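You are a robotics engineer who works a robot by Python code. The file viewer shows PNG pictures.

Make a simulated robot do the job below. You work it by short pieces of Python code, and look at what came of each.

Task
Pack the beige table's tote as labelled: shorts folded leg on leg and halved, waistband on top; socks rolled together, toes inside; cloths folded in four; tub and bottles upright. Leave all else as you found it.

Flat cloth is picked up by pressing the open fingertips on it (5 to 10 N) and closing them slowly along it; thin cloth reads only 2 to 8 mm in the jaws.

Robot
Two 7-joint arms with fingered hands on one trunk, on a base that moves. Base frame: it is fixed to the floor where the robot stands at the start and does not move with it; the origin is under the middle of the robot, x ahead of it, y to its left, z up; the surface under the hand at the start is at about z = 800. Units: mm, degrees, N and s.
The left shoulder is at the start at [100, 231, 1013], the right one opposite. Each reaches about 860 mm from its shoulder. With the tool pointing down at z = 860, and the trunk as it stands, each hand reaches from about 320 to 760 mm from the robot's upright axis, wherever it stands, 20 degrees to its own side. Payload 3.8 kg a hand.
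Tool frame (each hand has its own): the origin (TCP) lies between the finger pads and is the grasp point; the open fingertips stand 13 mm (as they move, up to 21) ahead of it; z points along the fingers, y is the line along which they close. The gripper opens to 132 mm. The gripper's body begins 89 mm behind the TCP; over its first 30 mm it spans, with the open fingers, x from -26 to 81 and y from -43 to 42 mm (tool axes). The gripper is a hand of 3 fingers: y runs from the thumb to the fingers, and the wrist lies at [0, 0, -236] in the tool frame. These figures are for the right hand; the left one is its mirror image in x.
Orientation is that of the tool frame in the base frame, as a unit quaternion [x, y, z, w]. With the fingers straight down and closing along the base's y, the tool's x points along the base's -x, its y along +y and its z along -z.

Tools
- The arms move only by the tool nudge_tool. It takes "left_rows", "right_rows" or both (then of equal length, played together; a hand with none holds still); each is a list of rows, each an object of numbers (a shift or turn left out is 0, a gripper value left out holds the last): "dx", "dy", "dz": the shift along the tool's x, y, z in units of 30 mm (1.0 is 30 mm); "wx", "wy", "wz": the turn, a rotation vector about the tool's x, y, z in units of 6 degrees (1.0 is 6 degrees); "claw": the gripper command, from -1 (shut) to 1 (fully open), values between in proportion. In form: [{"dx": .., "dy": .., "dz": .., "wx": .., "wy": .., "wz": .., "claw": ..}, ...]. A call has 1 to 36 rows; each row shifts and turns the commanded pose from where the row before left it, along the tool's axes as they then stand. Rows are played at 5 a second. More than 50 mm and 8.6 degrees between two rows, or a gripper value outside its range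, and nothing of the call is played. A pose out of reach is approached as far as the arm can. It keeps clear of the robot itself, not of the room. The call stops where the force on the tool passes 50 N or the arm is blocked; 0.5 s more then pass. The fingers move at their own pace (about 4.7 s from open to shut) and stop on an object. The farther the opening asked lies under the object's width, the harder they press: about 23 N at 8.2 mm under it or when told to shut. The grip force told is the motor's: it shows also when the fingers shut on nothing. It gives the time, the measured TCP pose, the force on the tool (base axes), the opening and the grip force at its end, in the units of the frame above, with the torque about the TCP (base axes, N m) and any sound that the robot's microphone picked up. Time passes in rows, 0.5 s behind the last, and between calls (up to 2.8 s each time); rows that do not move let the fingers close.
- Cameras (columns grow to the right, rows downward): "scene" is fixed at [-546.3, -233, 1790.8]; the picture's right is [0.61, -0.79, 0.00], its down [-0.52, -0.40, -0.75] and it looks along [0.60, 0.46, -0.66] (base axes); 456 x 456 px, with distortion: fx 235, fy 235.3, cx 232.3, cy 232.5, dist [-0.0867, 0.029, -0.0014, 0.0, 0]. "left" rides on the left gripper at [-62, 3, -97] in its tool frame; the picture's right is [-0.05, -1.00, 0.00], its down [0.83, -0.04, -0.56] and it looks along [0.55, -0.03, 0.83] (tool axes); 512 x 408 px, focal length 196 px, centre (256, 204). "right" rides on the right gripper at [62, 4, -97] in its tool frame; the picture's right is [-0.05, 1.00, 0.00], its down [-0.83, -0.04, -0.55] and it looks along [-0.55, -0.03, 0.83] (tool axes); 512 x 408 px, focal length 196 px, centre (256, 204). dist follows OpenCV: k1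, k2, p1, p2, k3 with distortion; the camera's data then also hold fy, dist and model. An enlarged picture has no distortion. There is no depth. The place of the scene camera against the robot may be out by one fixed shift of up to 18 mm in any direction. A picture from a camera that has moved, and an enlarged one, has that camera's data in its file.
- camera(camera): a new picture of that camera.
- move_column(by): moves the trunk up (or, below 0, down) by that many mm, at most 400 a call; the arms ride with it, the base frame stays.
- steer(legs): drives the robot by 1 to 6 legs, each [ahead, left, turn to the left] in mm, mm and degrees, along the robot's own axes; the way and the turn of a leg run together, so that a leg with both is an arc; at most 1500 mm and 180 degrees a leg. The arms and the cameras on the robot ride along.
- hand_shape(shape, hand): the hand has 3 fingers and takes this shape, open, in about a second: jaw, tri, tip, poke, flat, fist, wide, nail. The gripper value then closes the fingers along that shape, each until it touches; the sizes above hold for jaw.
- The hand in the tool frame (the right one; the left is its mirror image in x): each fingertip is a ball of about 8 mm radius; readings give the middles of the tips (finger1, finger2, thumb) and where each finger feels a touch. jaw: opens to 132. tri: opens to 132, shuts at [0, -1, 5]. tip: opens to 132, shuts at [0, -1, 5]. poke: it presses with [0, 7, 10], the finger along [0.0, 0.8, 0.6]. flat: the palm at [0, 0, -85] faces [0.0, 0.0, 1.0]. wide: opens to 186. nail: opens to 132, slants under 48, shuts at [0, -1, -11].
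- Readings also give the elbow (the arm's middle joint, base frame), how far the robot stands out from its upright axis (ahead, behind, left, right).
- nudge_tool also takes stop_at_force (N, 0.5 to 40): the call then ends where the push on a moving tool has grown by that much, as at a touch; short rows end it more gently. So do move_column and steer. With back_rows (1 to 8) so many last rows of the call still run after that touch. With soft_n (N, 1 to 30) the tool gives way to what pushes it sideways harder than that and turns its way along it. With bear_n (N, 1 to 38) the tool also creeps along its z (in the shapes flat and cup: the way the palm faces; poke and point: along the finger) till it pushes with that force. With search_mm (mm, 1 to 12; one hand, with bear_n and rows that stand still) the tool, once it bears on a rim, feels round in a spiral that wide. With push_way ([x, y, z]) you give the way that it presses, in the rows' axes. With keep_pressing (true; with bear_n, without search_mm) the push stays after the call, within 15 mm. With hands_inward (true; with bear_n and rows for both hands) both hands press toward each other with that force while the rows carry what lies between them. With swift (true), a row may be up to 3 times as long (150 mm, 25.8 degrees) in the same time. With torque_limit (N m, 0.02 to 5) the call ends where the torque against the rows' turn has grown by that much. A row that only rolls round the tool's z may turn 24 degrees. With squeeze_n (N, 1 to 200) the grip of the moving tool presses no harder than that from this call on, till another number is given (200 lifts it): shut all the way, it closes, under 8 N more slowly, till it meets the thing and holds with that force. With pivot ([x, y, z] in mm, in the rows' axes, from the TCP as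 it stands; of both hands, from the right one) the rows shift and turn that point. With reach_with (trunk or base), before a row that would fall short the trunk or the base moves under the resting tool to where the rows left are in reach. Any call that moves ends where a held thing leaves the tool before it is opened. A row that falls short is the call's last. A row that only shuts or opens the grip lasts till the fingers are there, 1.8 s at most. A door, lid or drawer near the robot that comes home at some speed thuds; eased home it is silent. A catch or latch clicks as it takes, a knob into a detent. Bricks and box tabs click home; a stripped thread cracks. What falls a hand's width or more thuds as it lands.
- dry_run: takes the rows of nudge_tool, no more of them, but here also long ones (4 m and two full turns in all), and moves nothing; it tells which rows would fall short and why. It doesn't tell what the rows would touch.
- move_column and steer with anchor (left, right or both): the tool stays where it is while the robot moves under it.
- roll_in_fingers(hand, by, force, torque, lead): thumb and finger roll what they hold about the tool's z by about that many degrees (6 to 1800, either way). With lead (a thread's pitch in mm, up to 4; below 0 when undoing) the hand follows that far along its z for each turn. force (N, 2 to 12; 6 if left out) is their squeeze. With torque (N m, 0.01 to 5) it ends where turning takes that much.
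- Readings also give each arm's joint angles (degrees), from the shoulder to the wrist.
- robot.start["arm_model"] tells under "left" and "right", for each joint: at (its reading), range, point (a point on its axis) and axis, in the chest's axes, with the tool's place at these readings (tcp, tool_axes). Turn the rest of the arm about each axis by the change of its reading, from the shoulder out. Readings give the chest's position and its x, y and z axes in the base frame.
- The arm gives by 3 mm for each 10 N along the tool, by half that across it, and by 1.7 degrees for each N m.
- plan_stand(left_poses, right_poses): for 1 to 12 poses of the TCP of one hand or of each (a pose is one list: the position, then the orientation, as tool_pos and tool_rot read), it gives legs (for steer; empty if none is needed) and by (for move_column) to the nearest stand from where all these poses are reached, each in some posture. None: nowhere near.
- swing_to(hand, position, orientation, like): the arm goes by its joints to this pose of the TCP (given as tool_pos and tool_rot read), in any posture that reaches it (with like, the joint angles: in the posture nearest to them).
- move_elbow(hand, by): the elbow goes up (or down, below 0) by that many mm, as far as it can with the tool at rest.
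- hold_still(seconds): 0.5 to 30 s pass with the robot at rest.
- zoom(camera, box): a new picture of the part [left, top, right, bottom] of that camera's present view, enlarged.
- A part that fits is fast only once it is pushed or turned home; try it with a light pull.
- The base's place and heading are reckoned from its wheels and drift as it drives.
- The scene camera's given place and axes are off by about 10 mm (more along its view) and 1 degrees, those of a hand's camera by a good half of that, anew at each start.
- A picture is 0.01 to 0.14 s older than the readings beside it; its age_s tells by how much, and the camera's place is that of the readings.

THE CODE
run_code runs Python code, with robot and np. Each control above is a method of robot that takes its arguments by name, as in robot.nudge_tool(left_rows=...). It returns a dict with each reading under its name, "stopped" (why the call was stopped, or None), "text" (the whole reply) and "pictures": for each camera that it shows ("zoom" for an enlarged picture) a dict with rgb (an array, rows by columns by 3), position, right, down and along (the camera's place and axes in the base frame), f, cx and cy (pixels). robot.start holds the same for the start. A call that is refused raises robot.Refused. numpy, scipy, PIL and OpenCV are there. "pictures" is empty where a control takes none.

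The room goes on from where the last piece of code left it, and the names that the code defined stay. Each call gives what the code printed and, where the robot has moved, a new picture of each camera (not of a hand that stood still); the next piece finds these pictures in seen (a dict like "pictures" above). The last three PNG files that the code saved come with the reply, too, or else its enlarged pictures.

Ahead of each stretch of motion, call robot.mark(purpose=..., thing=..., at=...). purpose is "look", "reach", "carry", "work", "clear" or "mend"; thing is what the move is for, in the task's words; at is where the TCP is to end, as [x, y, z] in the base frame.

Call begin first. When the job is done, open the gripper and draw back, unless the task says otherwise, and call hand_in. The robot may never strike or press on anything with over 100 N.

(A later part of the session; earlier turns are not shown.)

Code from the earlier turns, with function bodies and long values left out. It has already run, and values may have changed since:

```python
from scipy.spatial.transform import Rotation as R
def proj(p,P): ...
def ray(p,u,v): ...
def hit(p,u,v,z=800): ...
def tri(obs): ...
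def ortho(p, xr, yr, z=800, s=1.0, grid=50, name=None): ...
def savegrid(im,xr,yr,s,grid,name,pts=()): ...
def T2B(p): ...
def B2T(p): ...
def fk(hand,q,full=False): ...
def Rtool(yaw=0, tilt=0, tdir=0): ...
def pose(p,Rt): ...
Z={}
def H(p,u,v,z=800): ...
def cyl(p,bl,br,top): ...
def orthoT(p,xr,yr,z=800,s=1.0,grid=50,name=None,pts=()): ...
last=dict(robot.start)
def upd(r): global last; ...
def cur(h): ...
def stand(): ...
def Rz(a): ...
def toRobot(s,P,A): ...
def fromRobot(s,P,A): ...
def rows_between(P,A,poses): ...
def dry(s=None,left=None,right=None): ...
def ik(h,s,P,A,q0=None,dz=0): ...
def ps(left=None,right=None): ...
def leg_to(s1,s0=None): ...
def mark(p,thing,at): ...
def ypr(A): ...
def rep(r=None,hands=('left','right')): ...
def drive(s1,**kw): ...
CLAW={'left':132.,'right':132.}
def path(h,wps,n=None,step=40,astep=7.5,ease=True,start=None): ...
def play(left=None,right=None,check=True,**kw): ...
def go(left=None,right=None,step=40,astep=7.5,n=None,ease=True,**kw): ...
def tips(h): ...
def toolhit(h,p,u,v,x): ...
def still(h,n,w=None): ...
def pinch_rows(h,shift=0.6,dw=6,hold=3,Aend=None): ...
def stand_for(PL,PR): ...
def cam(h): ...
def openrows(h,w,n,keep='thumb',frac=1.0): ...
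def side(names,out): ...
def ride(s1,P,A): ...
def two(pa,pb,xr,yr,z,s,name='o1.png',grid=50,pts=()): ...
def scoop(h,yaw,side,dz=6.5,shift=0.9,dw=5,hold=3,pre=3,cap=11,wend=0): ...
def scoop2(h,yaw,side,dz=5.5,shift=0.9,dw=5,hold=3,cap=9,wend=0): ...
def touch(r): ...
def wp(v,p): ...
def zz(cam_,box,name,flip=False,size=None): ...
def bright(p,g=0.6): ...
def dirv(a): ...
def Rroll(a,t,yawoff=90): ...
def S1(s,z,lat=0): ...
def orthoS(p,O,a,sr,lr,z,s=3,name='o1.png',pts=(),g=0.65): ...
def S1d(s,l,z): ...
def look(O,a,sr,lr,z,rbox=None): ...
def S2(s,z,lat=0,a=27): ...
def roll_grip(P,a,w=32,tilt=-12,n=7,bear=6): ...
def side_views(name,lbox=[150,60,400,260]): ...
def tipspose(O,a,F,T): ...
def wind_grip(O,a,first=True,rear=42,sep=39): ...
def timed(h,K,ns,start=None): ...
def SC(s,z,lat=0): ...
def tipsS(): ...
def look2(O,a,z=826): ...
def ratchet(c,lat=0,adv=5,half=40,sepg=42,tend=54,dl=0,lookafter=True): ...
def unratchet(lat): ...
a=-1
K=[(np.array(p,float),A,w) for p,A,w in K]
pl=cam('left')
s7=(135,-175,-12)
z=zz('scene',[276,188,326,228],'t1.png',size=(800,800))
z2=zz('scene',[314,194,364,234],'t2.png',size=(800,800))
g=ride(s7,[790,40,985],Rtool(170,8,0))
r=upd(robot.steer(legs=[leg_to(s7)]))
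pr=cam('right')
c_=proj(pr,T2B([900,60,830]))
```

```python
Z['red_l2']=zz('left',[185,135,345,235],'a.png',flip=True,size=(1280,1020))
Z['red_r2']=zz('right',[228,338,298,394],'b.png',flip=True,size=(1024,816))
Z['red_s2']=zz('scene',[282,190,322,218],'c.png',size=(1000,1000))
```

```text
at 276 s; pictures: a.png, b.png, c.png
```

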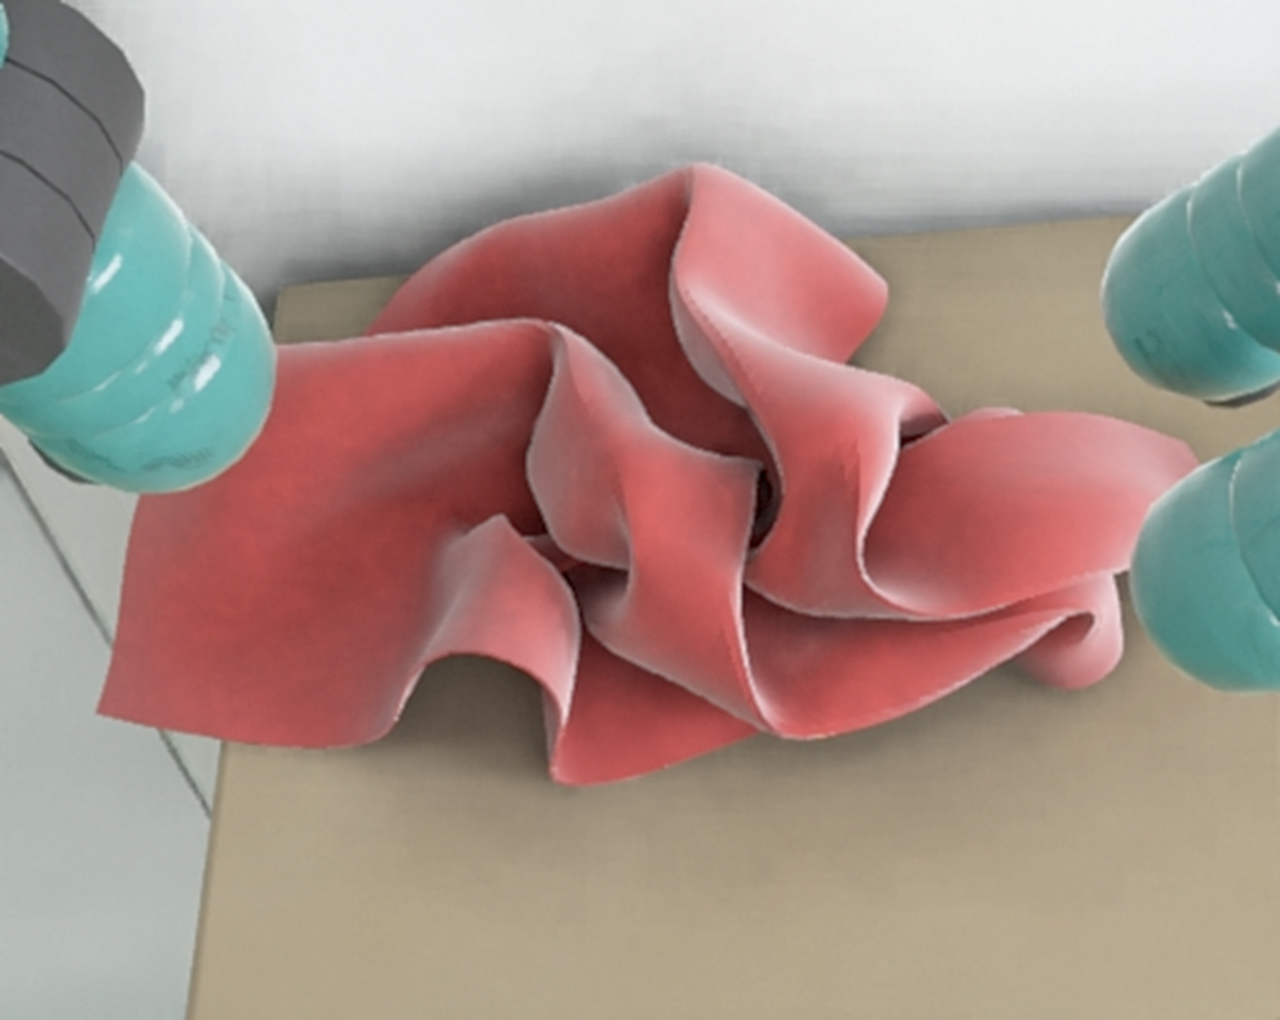

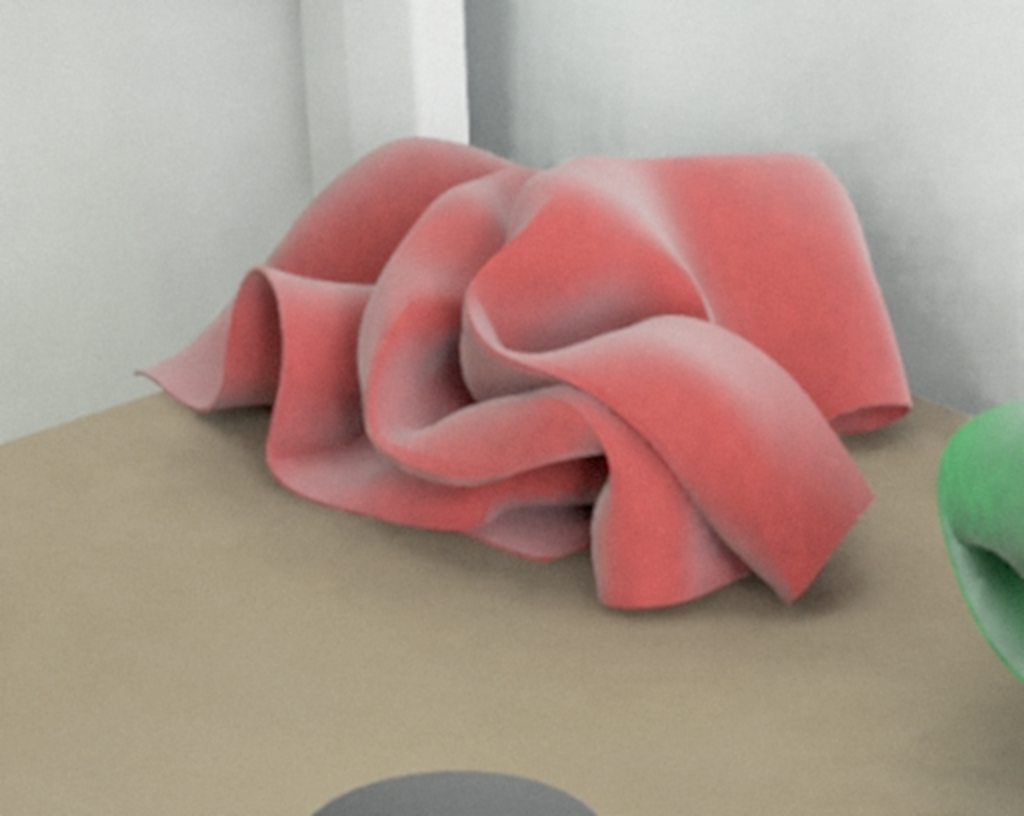

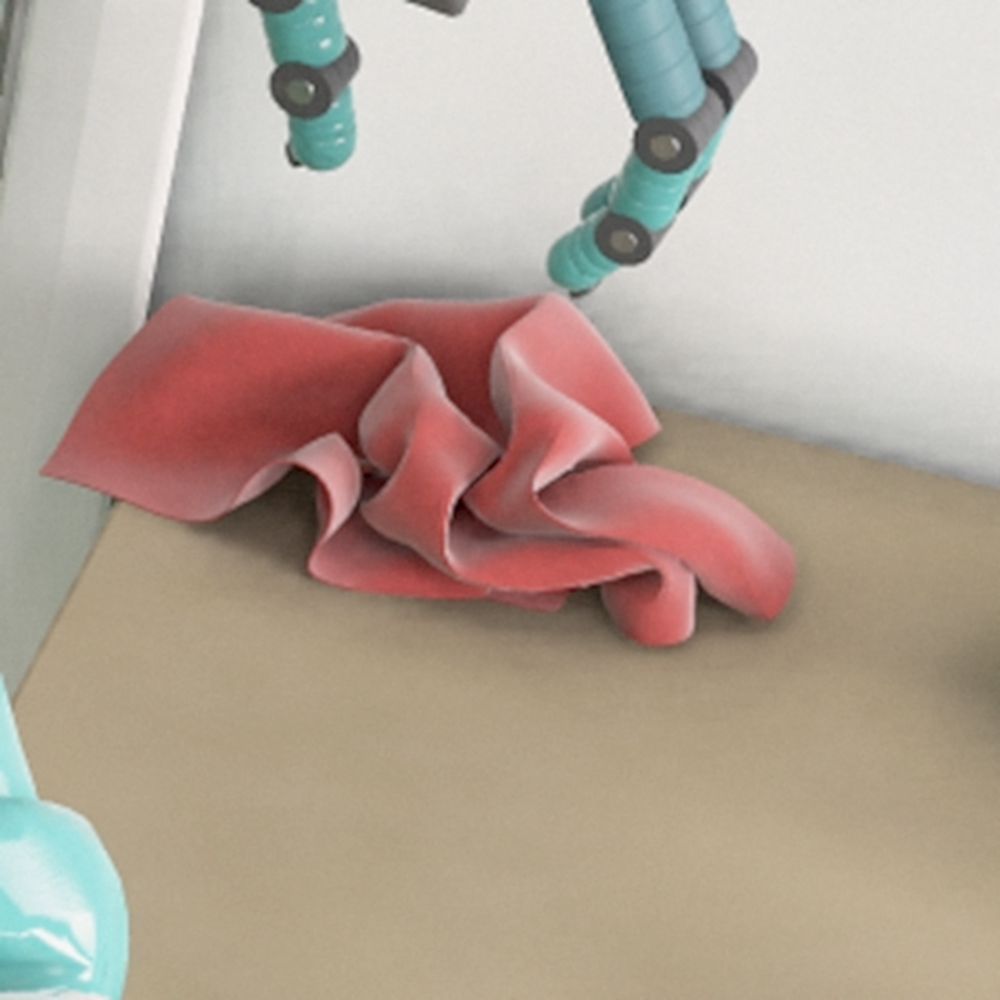

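```python
def fl(u,v,k): return (512-u/k,408-v/k)
zl,zr=Z['red_l2'],Z['red_r2']
for nm,l,r_ in [('corner',(98,712),(137,373)),('hem bend',(360,746),(205,410)),('ridge',(450,655),(262,268))]:
    X,e=tri([(zl,*fl(*l,2.5)),(zr,*fl(*r_,2))]);print(nm,B2T(X),np.round(e,1))
print('table far-left corner',H(zl,*fl(280,288,2.5),803),'edge',H(zl,*fl(222,745,2.5),803))
orthoT(zl,(800,1000),(-80,200),z=812,s=4,grid=20,name='o1.png');
```

```text
corner [885.9 147.8 804. ] [8.4 8.4]
hem bend [866.8  95.4 812.3] [7.7 7.7]
ridge [868.6  74.6 839.4] [8.9 8.9]
table far-left corner [989.7 123.8 803. ] edge [867.8 126.6 803. ]
at 276 s; pictures: o1.png
```

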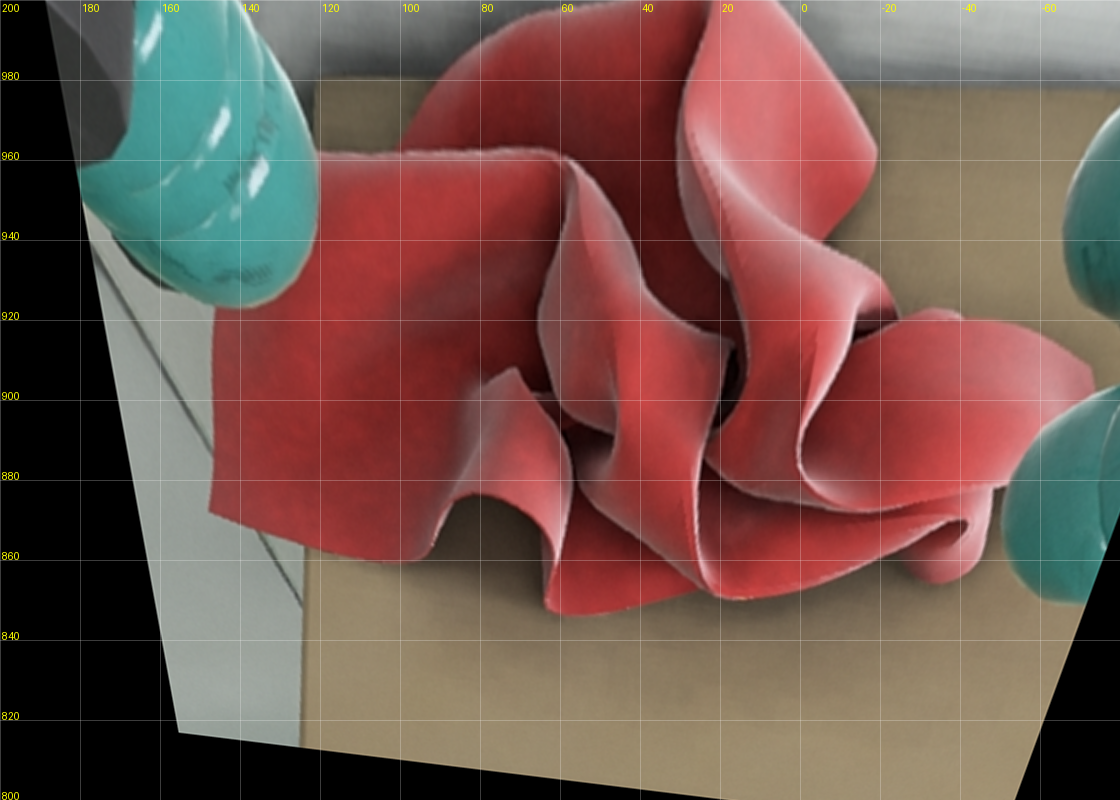

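```python
def tp(F,T,lean=0,hand_yaw=None):
    """pose from the middles of the finger pair (F) and thumb tip (T), table frame; lean about the closing axis (+: fingers point along tool +x)"""
    F=np.array(F,float);T=np.array(T,float); y=(F-T)/np.linalg.norm(F-T)
    z=np.array([0,0,-1.]); z=z-y*(z@y); z/=np.linalg.norm(z); x=np.cross(y,z)
    A=np.c_[x,y,z]@R.from_euler('y',lean,degrees=True).as_matrix()
    return ((F+T)/2-4.5*A[:,2],A,float(np.linalg.norm(F-T)-16))
k=tp([884,108,868],[880,172,856],15); print(k[0],ypr(k[1]),k[2])
mark('reach','cloths',[882,118,817])
r=go(left=[([840,110,920],k[1],54),k],n=8); rep(r,['left'])
pl=cam('left'); X,e=tri([(zl,*fl(98,712,2.5))]+[(zl,*fl(98,712,2.5))]) if False else (None,None)
orthoT(pl,(800,980),(20,220),z=803,s=3.5,grid=20,name='t1.png',pts=tips('left')); Z['rl3']=zz('left',[150,90,400,290],'t2.png',flip=True); side(['t1.png','t2.png'],'o1.png')
```

```text
[880.8 140.7 866.3] [-176.4   18.3  -30.9] 49.23802572120036
t 277.6 stopped: None []
  left [880.7 140.6 866. ] yaw/tilt/dir [-176.7   18.2  -32.2] w 49.6 g 0.0 F [ 0.3 -0.1 -0.1] q [126.  85. -94.  62. -69.  73. 109.]
  stand [ 137.5 -180.8  -11.9]
at 278 s; pictures: scene, left, o1.png
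```

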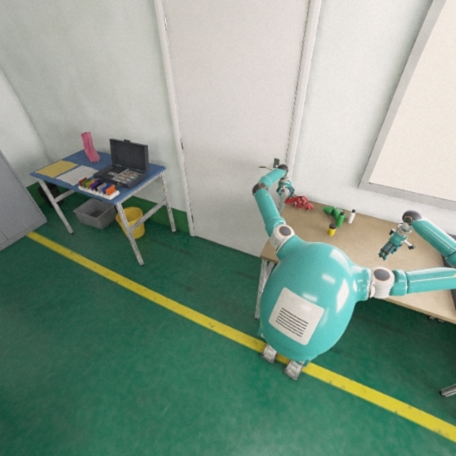

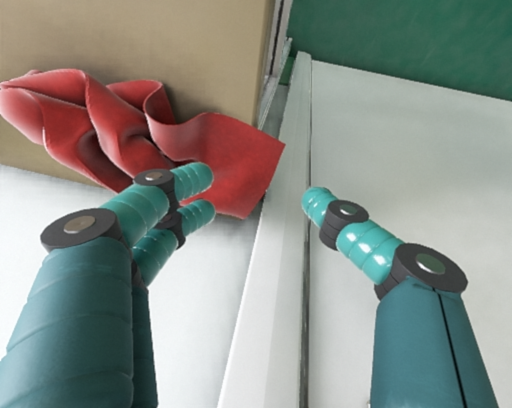

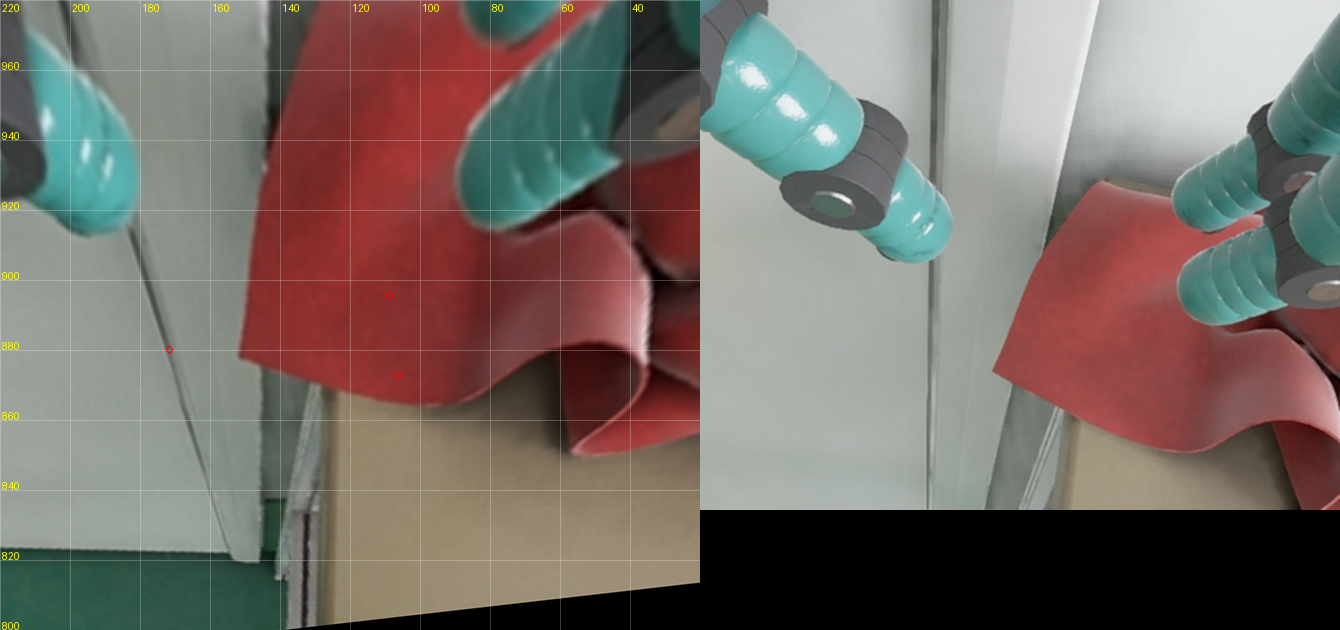

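```python
K=[tp([888,110,817],[888,172,797],15),tp([888,110,816],[888,143,797],15),tp([888,110,816],[888,138,815],15)]
rows=timed('left',K,[6,6,4])
P,A,w=rows[-1]
rows+=[(P+A[:,1]*(w-x)/2,A,x) for x in (6,0,0,0,0)]
r=play(left=rows); rep(r,['left']); touch(r)
zz('left',[150,90,400,290],'a.png',flip=True)
```

```text
t 282.0 stopped: None []
  left [887.2 118.6 819.7] yaw/tilt/dir [-179.6   15.3   -7.1] w 6.4 g 23.3 F [ 0.2  0.3 -0.2] q [ 126.   81. -100.   66.  -76.   68.  114.]
  stand [ 137.5 -180.8  -11.9]
['left_mean force: [0.31, 0.32, -0.24]', 'right_mean force: [-0.15, 0.12, -0.2]']
at 282 s; pictures: scene, left, a.png
```

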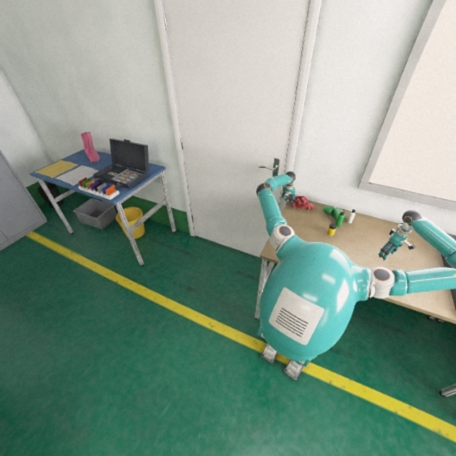

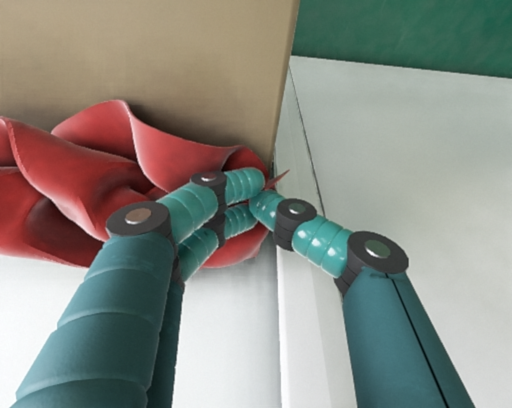

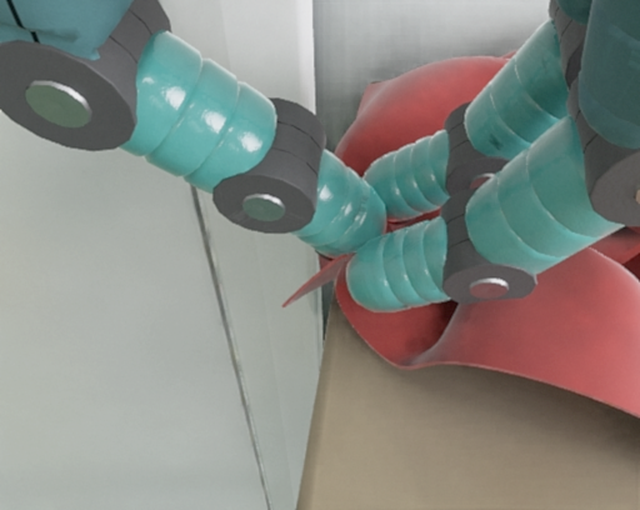

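```python
mark('carry','cloths',[620,-30,1200])
r=go(left=[([880,112,880],Rtool(180,15,-7)),([830,80,990],Rtool(175,20,-10)),([740,30,1080],Rtool(165,30,-15))],step=25); rep(r,['left'])
z=zz('scene',[262,150,342,230],'a.png',size=(800,800))
```

```text
t 285.4 stopped: None []
  left [ 738.9   29.9 1080.3] yaw/tilt/dir [164.8  29.9 -15.5] w 6.2 g 23.2 F [ 0.3  0.1 -0.5] q [152.  96. -81. 101. -80.  93. 126.]
  stand [ 137.5 -180.8  -11.9]
at 286 s; pictures: scene, left, a.png
```

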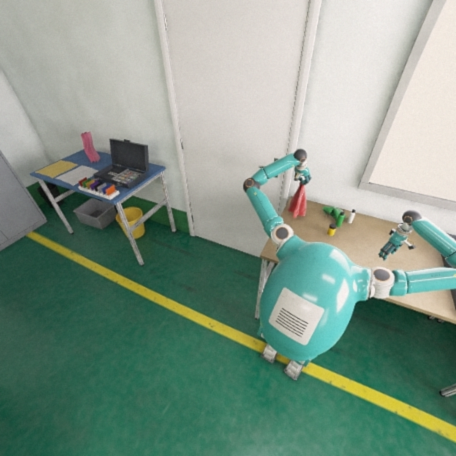

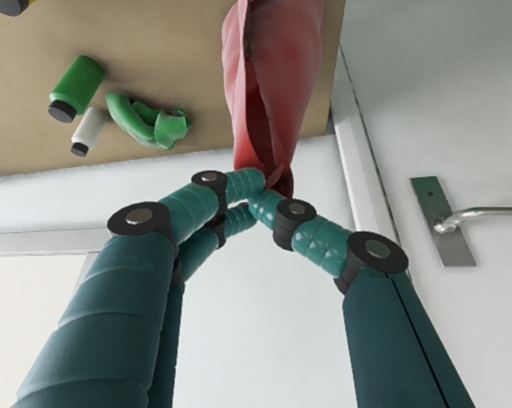

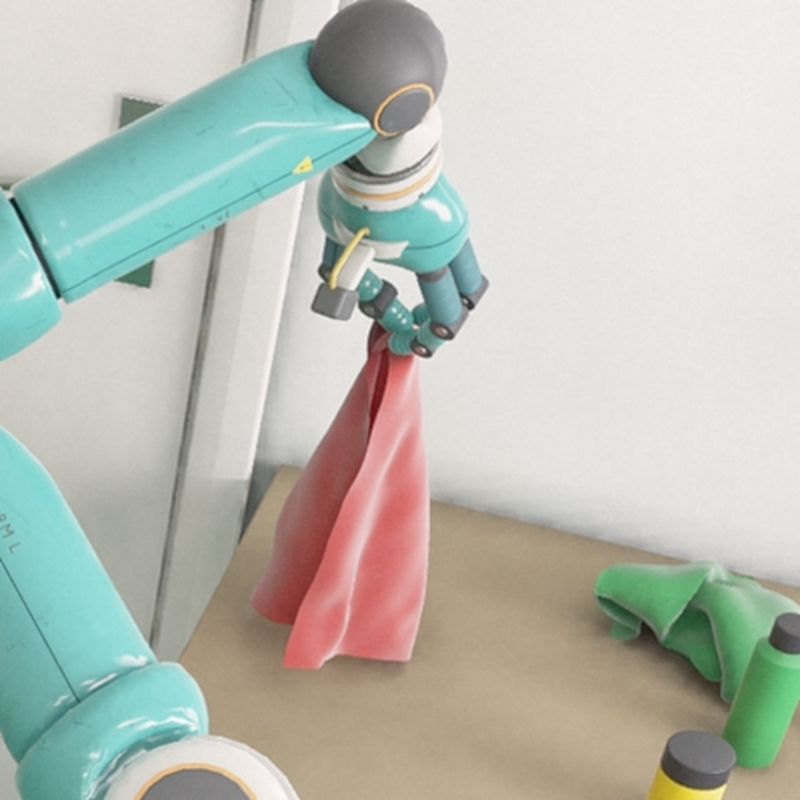

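```python
s8=(40,-590,0)
g=ride(s8,[520,-470,1205],Rtool(160,62,-20)); print(g[0],ypr(g[1]))
r=go(left=[([690,-40,1160],Rtool(155,48,-25)),(g[0],g[1])],step=25); rep(r,['left'])
z=zz('scene',[262,130,362,230],'a.png',size=(800,800))
```

```text
[ 632.  -162.4 1205. ] [148.1  62.  -31.9]
t 290.7 stopped: None []
  left [ 631.7 -162.5 1203.8] yaw/tilt/dir [148.1  62.  -31.8] w 6.0 g 23.1 F [ 0.1  0.2 -0.3] q [151.  81. -54. 121. -93.  87. 150.]
  stand [ 137.5 -180.8  -11.9]
at 292 s; pictures: scene, left, a.png
```

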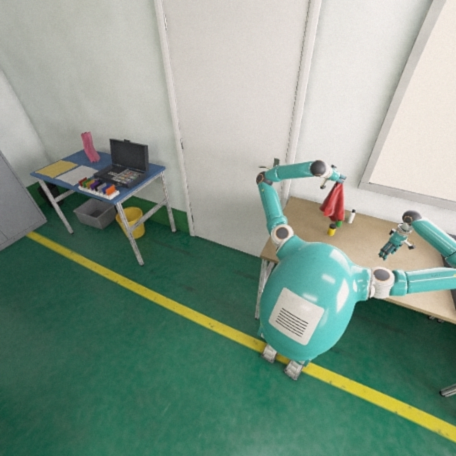

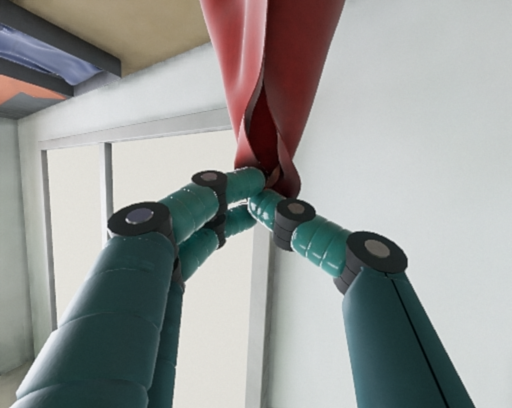

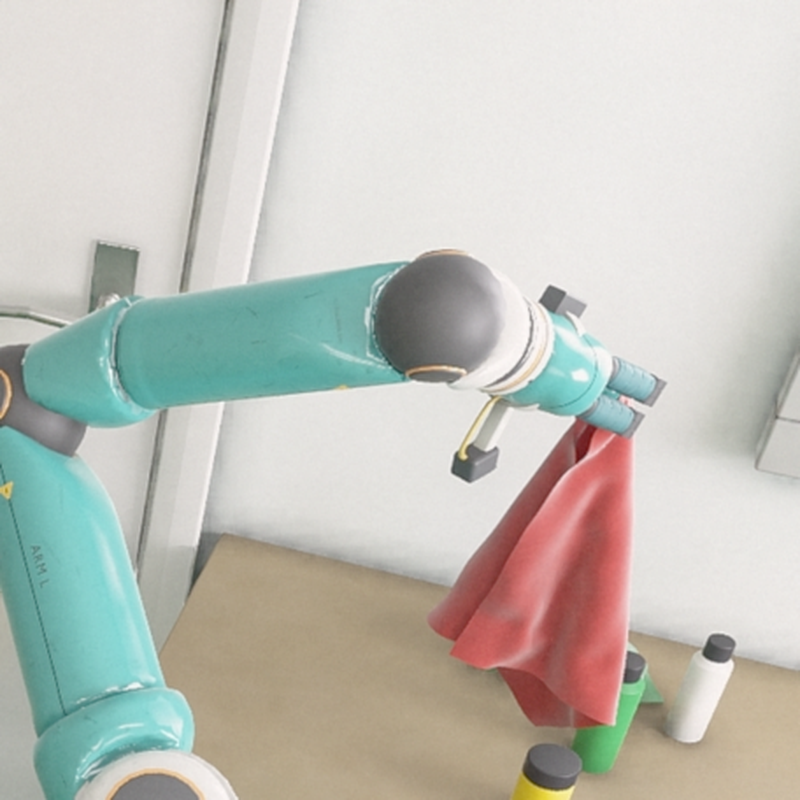

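```python
sm=(35,-215,-10)
r=upd(robot.steer(legs=[leg_to(sm),leg_to(s8,sm)])); rep(r)
z=zz('scene',[330,150,440,260],'a.png',size=(800,800))
```

```text
t 299.4 stopped: None []
  left [ 520.3 -466.  1203.5] yaw/tilt/dir [160.   62.  -19.8] w 4.8 g 23.0 F [ 0.2  0.1 -0.5] q [151.  81. -54. 121. -93.  87. 150.]
  right [ 408.8 -830.2  950.4] yaw/tilt/dir [61.9  0.1 24.8] w 59.2 g 0.1 F [-0.1 -0.2 -0.1] q [ 129.   93.  -60.  128.  122. -103.  -82.]
  stand [  35.9 -587.8   -0.4]
at 301 s; pictures: scene, right, left, a.png
```

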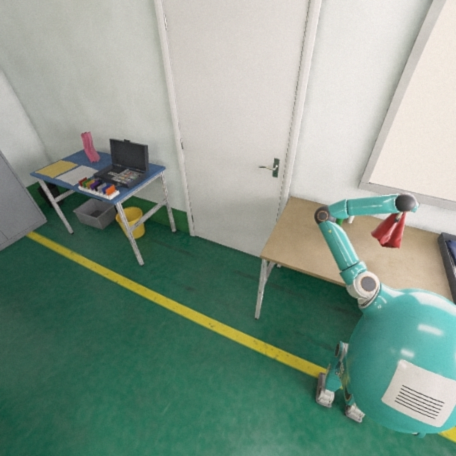

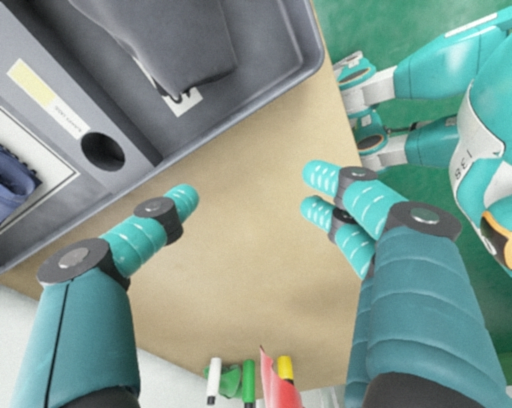

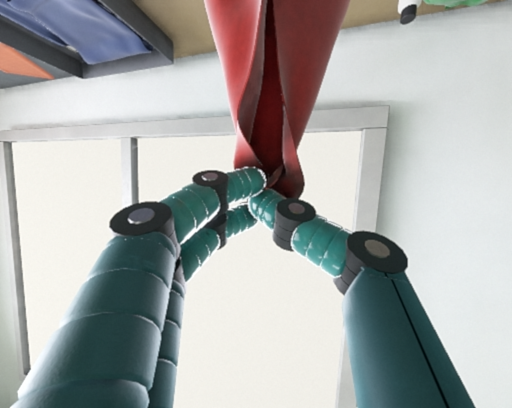

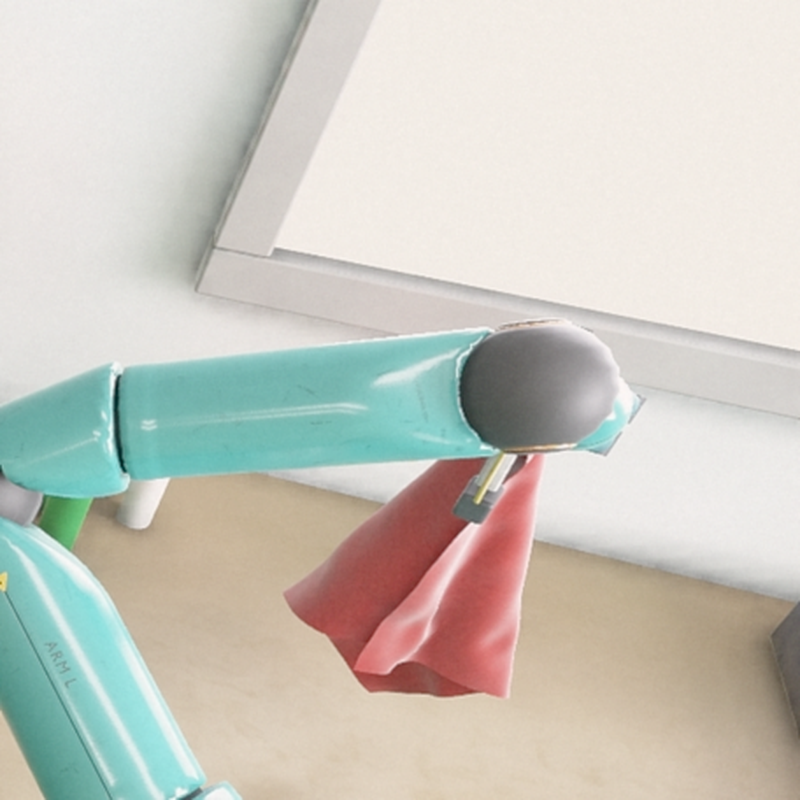

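```python
mark('reach','cloths',[470,-500,940])
r=go(right=[([450,-690,1000],Rtool(66,55,66),66)]); rep(r,['right'])
Z['h1']=zz('right',[156,40,356,330],'a.png',flip=True,size=(1024,816))
Z['h1s']=zz('scene',[360,195,420,255],'b.png',size=(800,800))
```

```text
t 303.9 stopped: None []
  right [ 449.9 -690.4 1000.4] yaw/tilt/dir [65.9 55.1 65.9] w 64.8 g 0.0 F [-0.3 -0.6 -0.5] q [115. 107. -54. 139. 122. -40. -93.]
  stand [  36.  -588.1   -0.4]
at 304 s; pictures: scene, right, a.png, b.png
```

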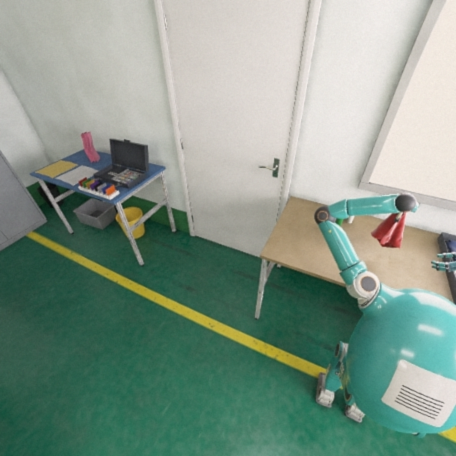

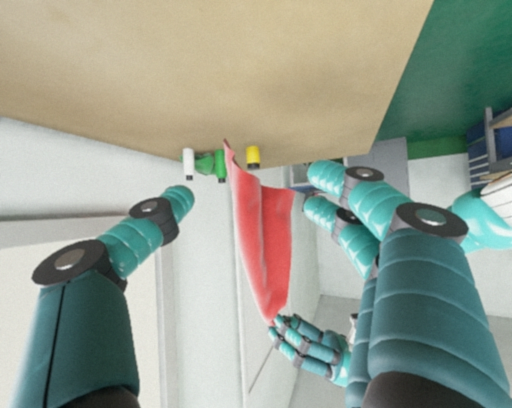

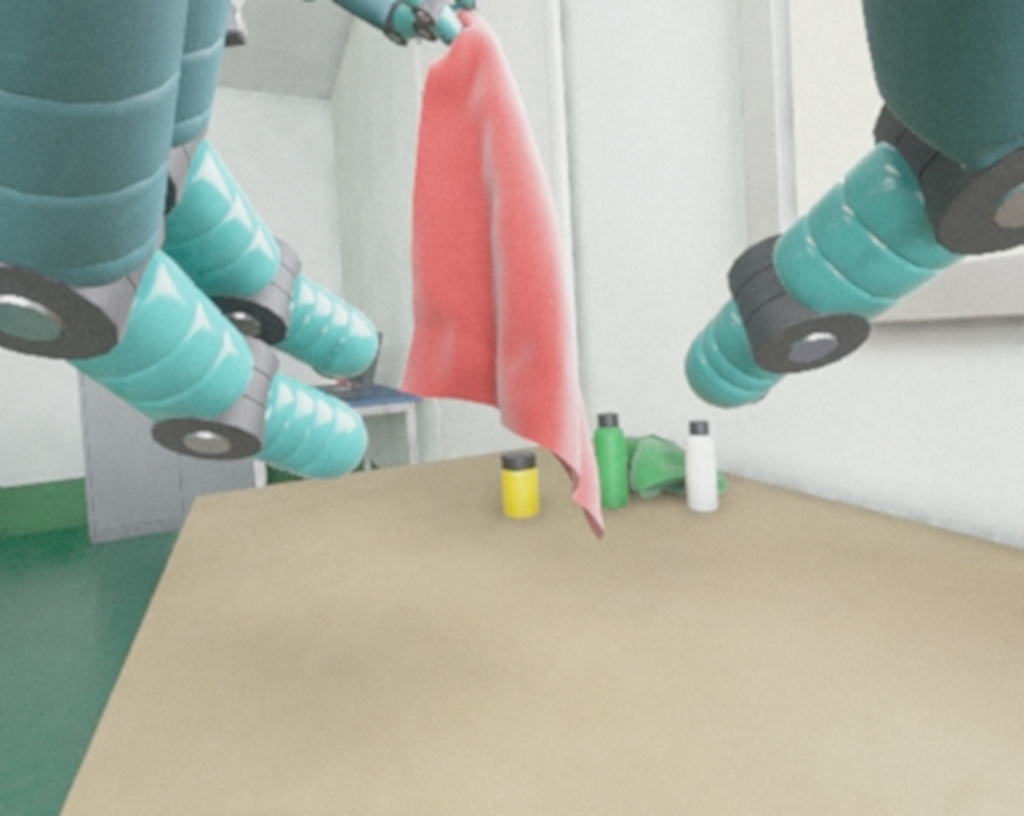

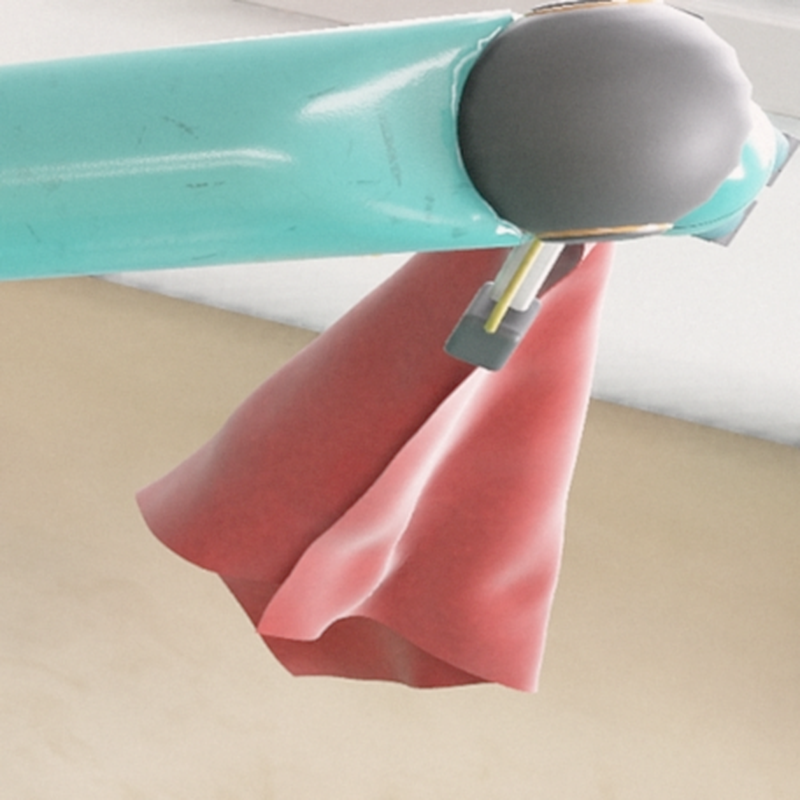

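```python
def sc(u,v,n=800): return (u*456/n,v*456/n)
h1,h1s=Z['h1'],Z['h1s']
pts={}
for nm,rr,ss in [('corner',(403,390),(258,630)),('valley',(497,404),(345,616)),('fold',(555,452),(535,690)),('bottom',(602,540),(297,676))]:
    X,e=tri([(h1,*fl(*rr,2)),(h1s,*sc(*ss))]); pts[nm]=B2T(X); print(nm,B2T(X),np.round(e,1),np.linalg.norm(B2T(X)-cur('left')[0]).round())
print('left TCP in right cam',proj(h1,T2B(cur('left')[0])),' seen about',fl(462,22,2))
# bias of the scene camera: tub top seen from both
zs=robot.zoom(camera='scene',box=[420,225,456,261])['pictures']['zoom']
```

```text
corner [ 491.9 -439.2  979.3] [1.6 1.6] 228.0
valley [ 538.9 -478.9  966.5] [1.6 1.6] 238.0
fold [ 538.3 -553.7  951. ] [1.6 1.6] 268.0
bottom [ 603.3 -496.5  876. ] [1.6 1.6] 339.0
left TCP in right cam [290.9 394.1]  seen about (281.0, 397.0)
at 304 s; pictures: 479_zoom.png
```

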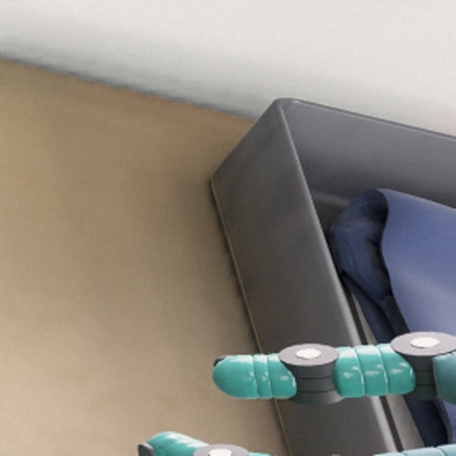

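```python
T_=tips('right')[2]; d=B2T(ray(zs,232,377)); o=B2T(zs['position']); near=o+d*((T_-o)@d); print('scene bias',near-T_)
SB=near-T_
mark('reach','cloths',[627,-476,998])
L1=([650,-470,1200],Rtool(188,62,8))
R1=([530,-520,1015],Rtool(20,68,20),60)
print(dry(None,left=[L1,L1],right=[R1,([627,-476,998],Rtool(15,70,15))]).split('\n')[0])
r=go(left=[L1],right=[([490,-620,1010],Rtool(45,60,45),62),R1],step=22); rep(r)
r=upd(robot.hold_still(seconds=1.0))
Z['h2']=zz('right',[156,90,356,250],'a.png',flip=True,size=(1024,816))
Z['h2s']=zz('scene',[360,170,430,240],'b.png',size=(800,800))
```

```text
scene bias [5.2 6.2 2.5]
every row is in reach
t 306.3 stopped: None []
  left [ 650.2 -470.3 1199.9] yaw/tilt/dir [-172.3   62.1    7.6] w 4.6 g 22.9 F [ 0.1  0.3 -0.3] q [ 152.   60.  -69.   99. -116.   99.  162.]
  right [ 530.  -519.4 1014.4] yaw/tilt/dir [20.2 68.2 20.2] w 61.2 g 0.0 F [-0.4 -0.3 -0.2] q [ 126.   40.  -60.  132.   38. -104.   -2.]
  stand [  36.  -588.1   -0.4]
at 309 s; pictures: scene, right, left, a.png, b.png
```

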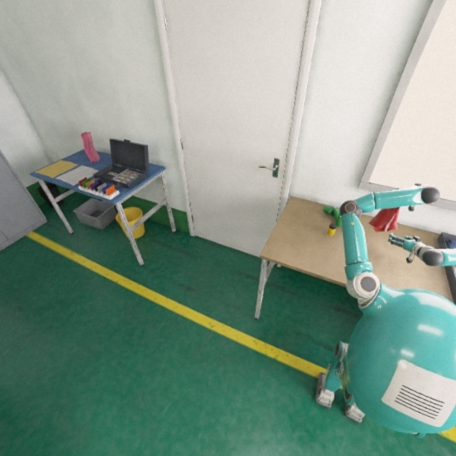

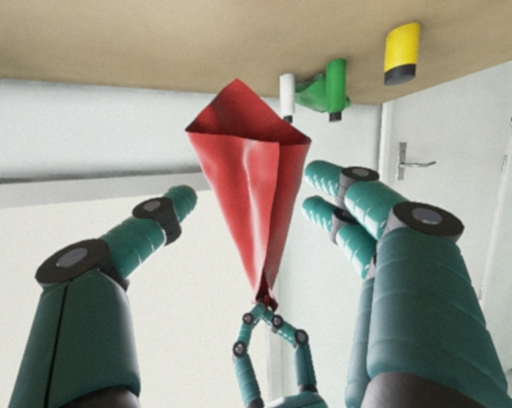

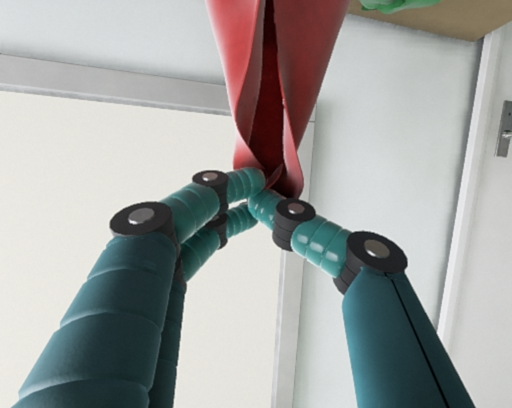

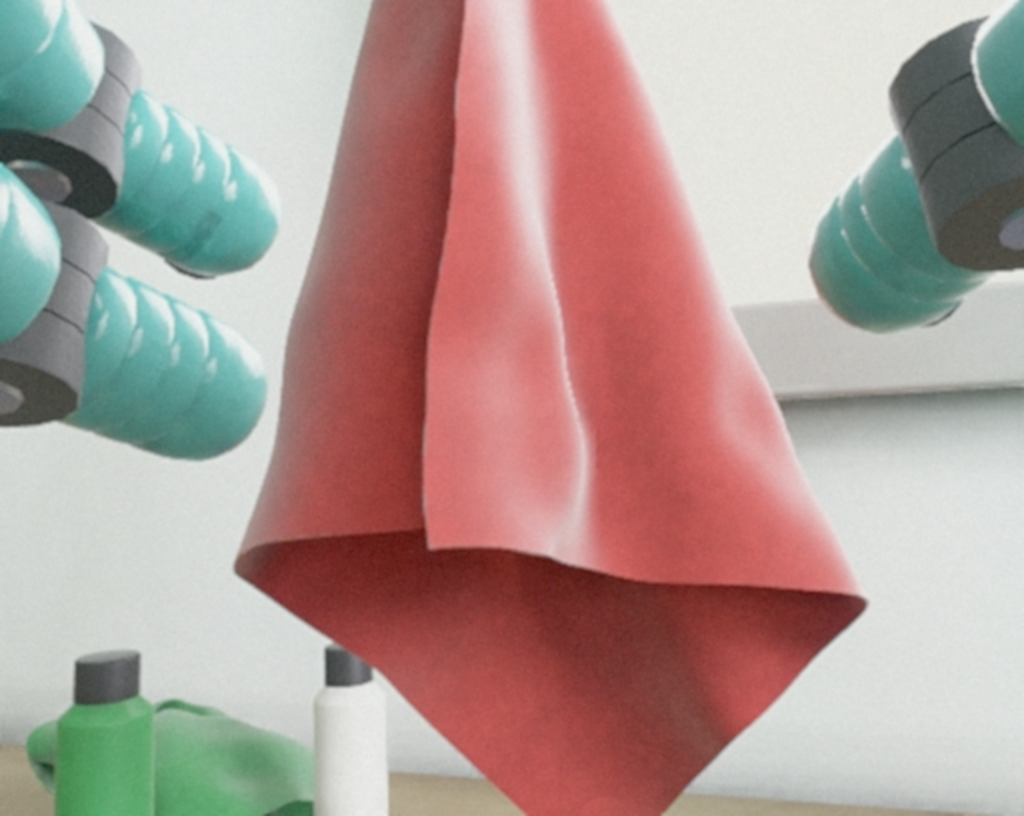

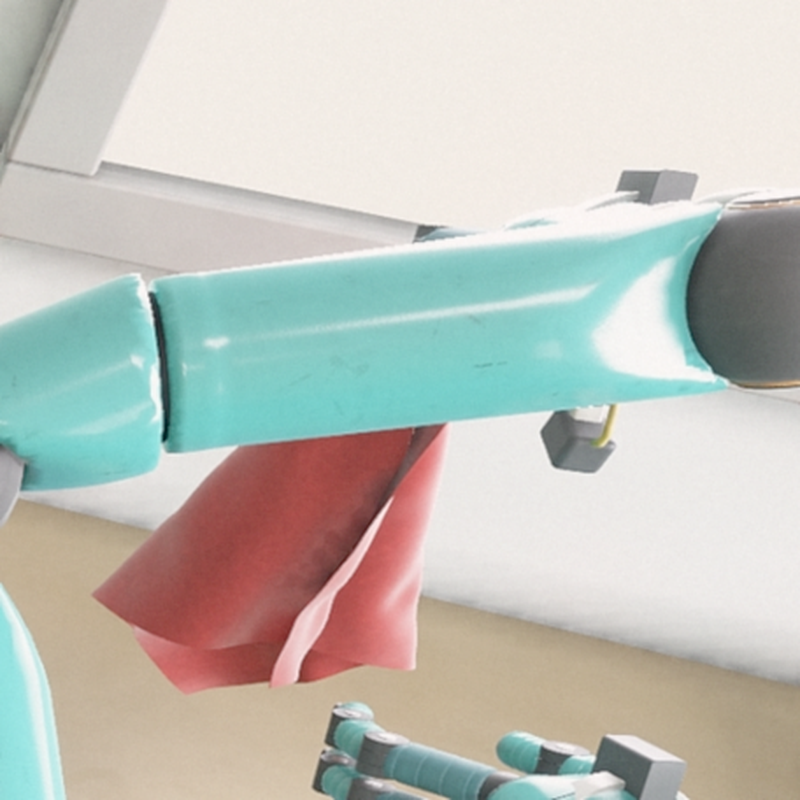

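```python
def unb(p,b=None):
    q=dict(p); q['position']=p['position']-T2B(SB if b is None else b); return q
h2=Z['h2'];h2s=unb(Z['h2s'])
for nm,rr,ss in [('corner',(428,548),(271,686)),('valley',(570,562),(297,681)),('fold',(866,602),(415,669)),('leftfold',(236,568),(93,594))]:
    X,e=tri([(h2,*fl(*rr,2)),(h2s,*sc(*ss))]); pts[nm]=B2T(X); print(nm,B2T(X),np.round(e,1),np.linalg.norm(B2T(X)-cur('left')[0]).round())
for nm,i,ss in [('thumb',2,(512,747)),]:
    T_=tips('right')[i]; print(proj(h2s,T2B(T_))*800/456,ss)
```

```text
corner [ 607.5 -472.6  974.1] [0.1 0.1] 230.0
valley [ 633.5 -491.4  966. ] [2.8 2.8] 236.0
fold [ 687.2 -551.3  952.1] [0.6 0.6] 263.0
leftfold [ 664.4 -391.2  964.4] [0.9 0.9] 249.0
[506.7 750.1] (512, 747)
at 309 s; pictures: none, as the robot has not moved
```

```python
for rr in [(422,528),(350,534),(280,540)]:
    best=min([(tri([(h2,*fl(*rr,2)),(h2s,*sc(*ss))]),ss) for ss in [(120,618),(150,636),(175,645),(200,649),(225,649),(250,647),(270,644),(288,640)]],key=lambda t:t[0][1][0])
    print(rr,B2T(best[0][0]),np.round(best[0][1],1),best[1])
for az in (10,0,-10):
  for t in (70,55):
    A=Rtool(az,t,az); P=np.array([619,-480,990.])
    print(az,t,dry(None,right=[(P-45*A[:,2],A),(P,A)]).split('\n')[0][:150])
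```

```text
(422, 528) [ 631.8 -461.4  976.8] [1.3 1.3] (250, 647)
(350, 534) [ 622.8 -448.9  977.2] [2. 2.] (225, 649)
(280, 540) [ 624.  -428.8  974. ] [0.6 0.6] (175, 645)
10 70 every row is in reach
10 55 every row is in reach
0 70 every row is in reach
0 55 every row is in reach
-10 70 every row is in reach
-10 55 every row is in reach
at 309 s; pictures: scene
```

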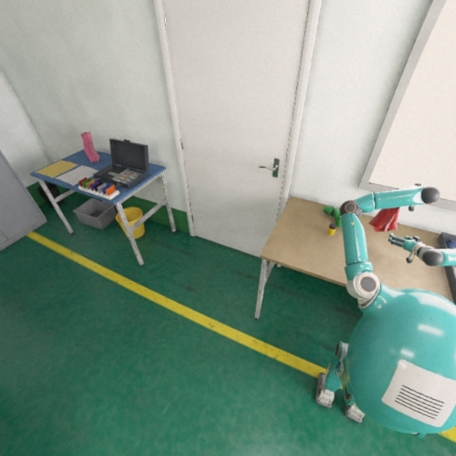

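```python
AR=Rtool(-12,68,-12); M=np.array([617.5,-480.5,991]); PG=M-4.5*AR[:,2]
r=go(right=[(PG-60*AR[:,2],AR,40),(PG-28*AR[:,2],AR,30)],n=8); rep(r,['right'])
Z['h3']=zz('right',[176,100,336,228],'t1.png',flip=True)
Z['h3s']=zz('scene',[372,212,412,252],'t2.png',size=(510,510)); side(['t1.png','t2.png'],'a.png')
print([512-proj(Z['h3'],T2B(p))[0] for p in (pts['corner'],M)],[408-proj(Z['h3'],T2B(p))[1] for p in (pts['corner'],M)])
```

```text
t 311.2 stopped: None []
  right [ 588.2 -474.  1003.1] yaw/tilt/dir [-12.3  68.  -12.4] w 30.8 g 0.0 F [-0.3  0.1 -0.2] q [ 150.   19.  -87.   95.   54. -108.   22.]
  stand [  36.  -588.1   -0.4]
[np.float64(235.50432056355288), np.float64(257.80443993401326)] [np.float64(247.55228778781873), np.float64(166.82742040704744)]
at 311 s; pictures: scene, right, a.png
```

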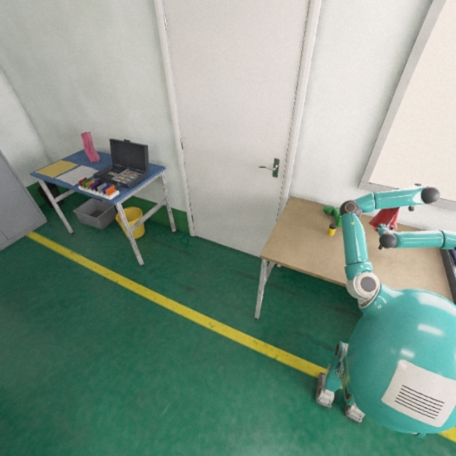

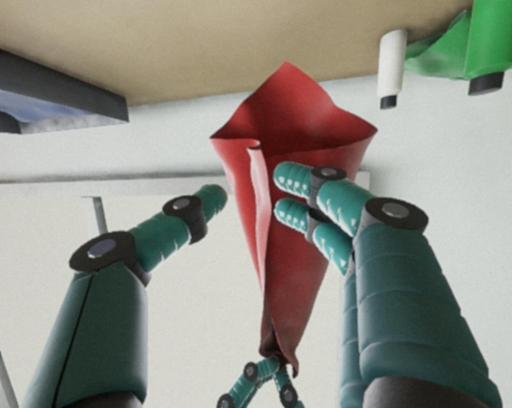

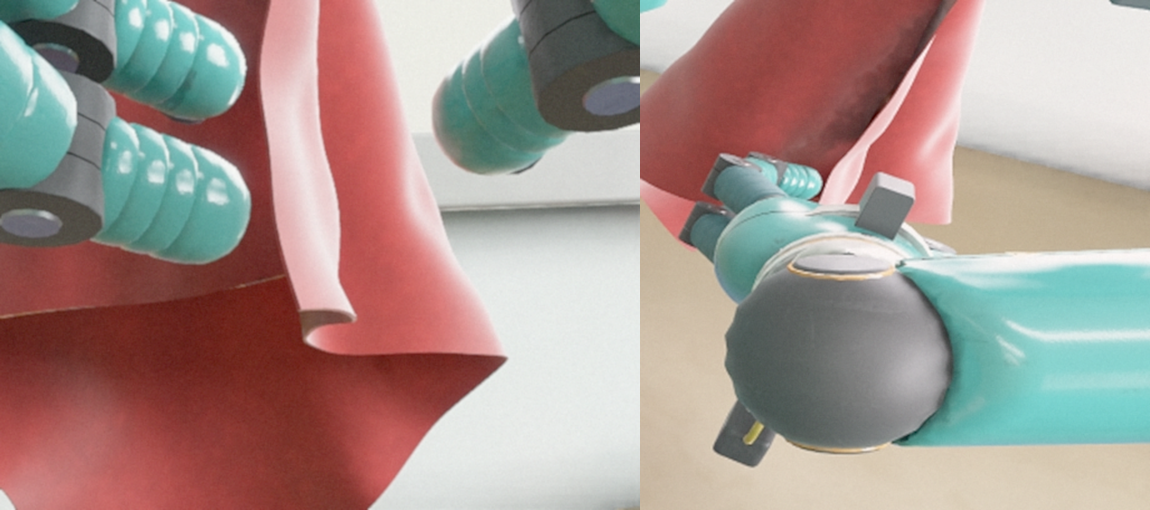

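```python
PG2=PG+2*AR[:,1]+2*AR[:,2]
rows=timed('right',[(PG2,AR,30.)],[4])+[(PG2,AR,w) for w in (24,18,12,6,0,0,0,0)]
r=play(right=rows); rep(r,['right'])
Z['h3']=zz('right',[156,80,356,240],'t1.png',flip=True)
Z['h3s']=zz('scene',[372,206,418,252],'t2.png',size=(510,510)); side(['t1.png','t2.png'],'a.png')
```

```text
t 316.1 stopped: None []
  right [ 615.3 -478.6  992.3] yaw/tilt/dir [-12.1  68.  -12. ] w 0.0 g 23.0 F [-0.2  0.   0.1] q [ 148.   20.  -89.   93.   51. -104.   21.]
  stand [  36.  -588.1   -0.4]
at 318 s; pictures: scene, right, a.png
```

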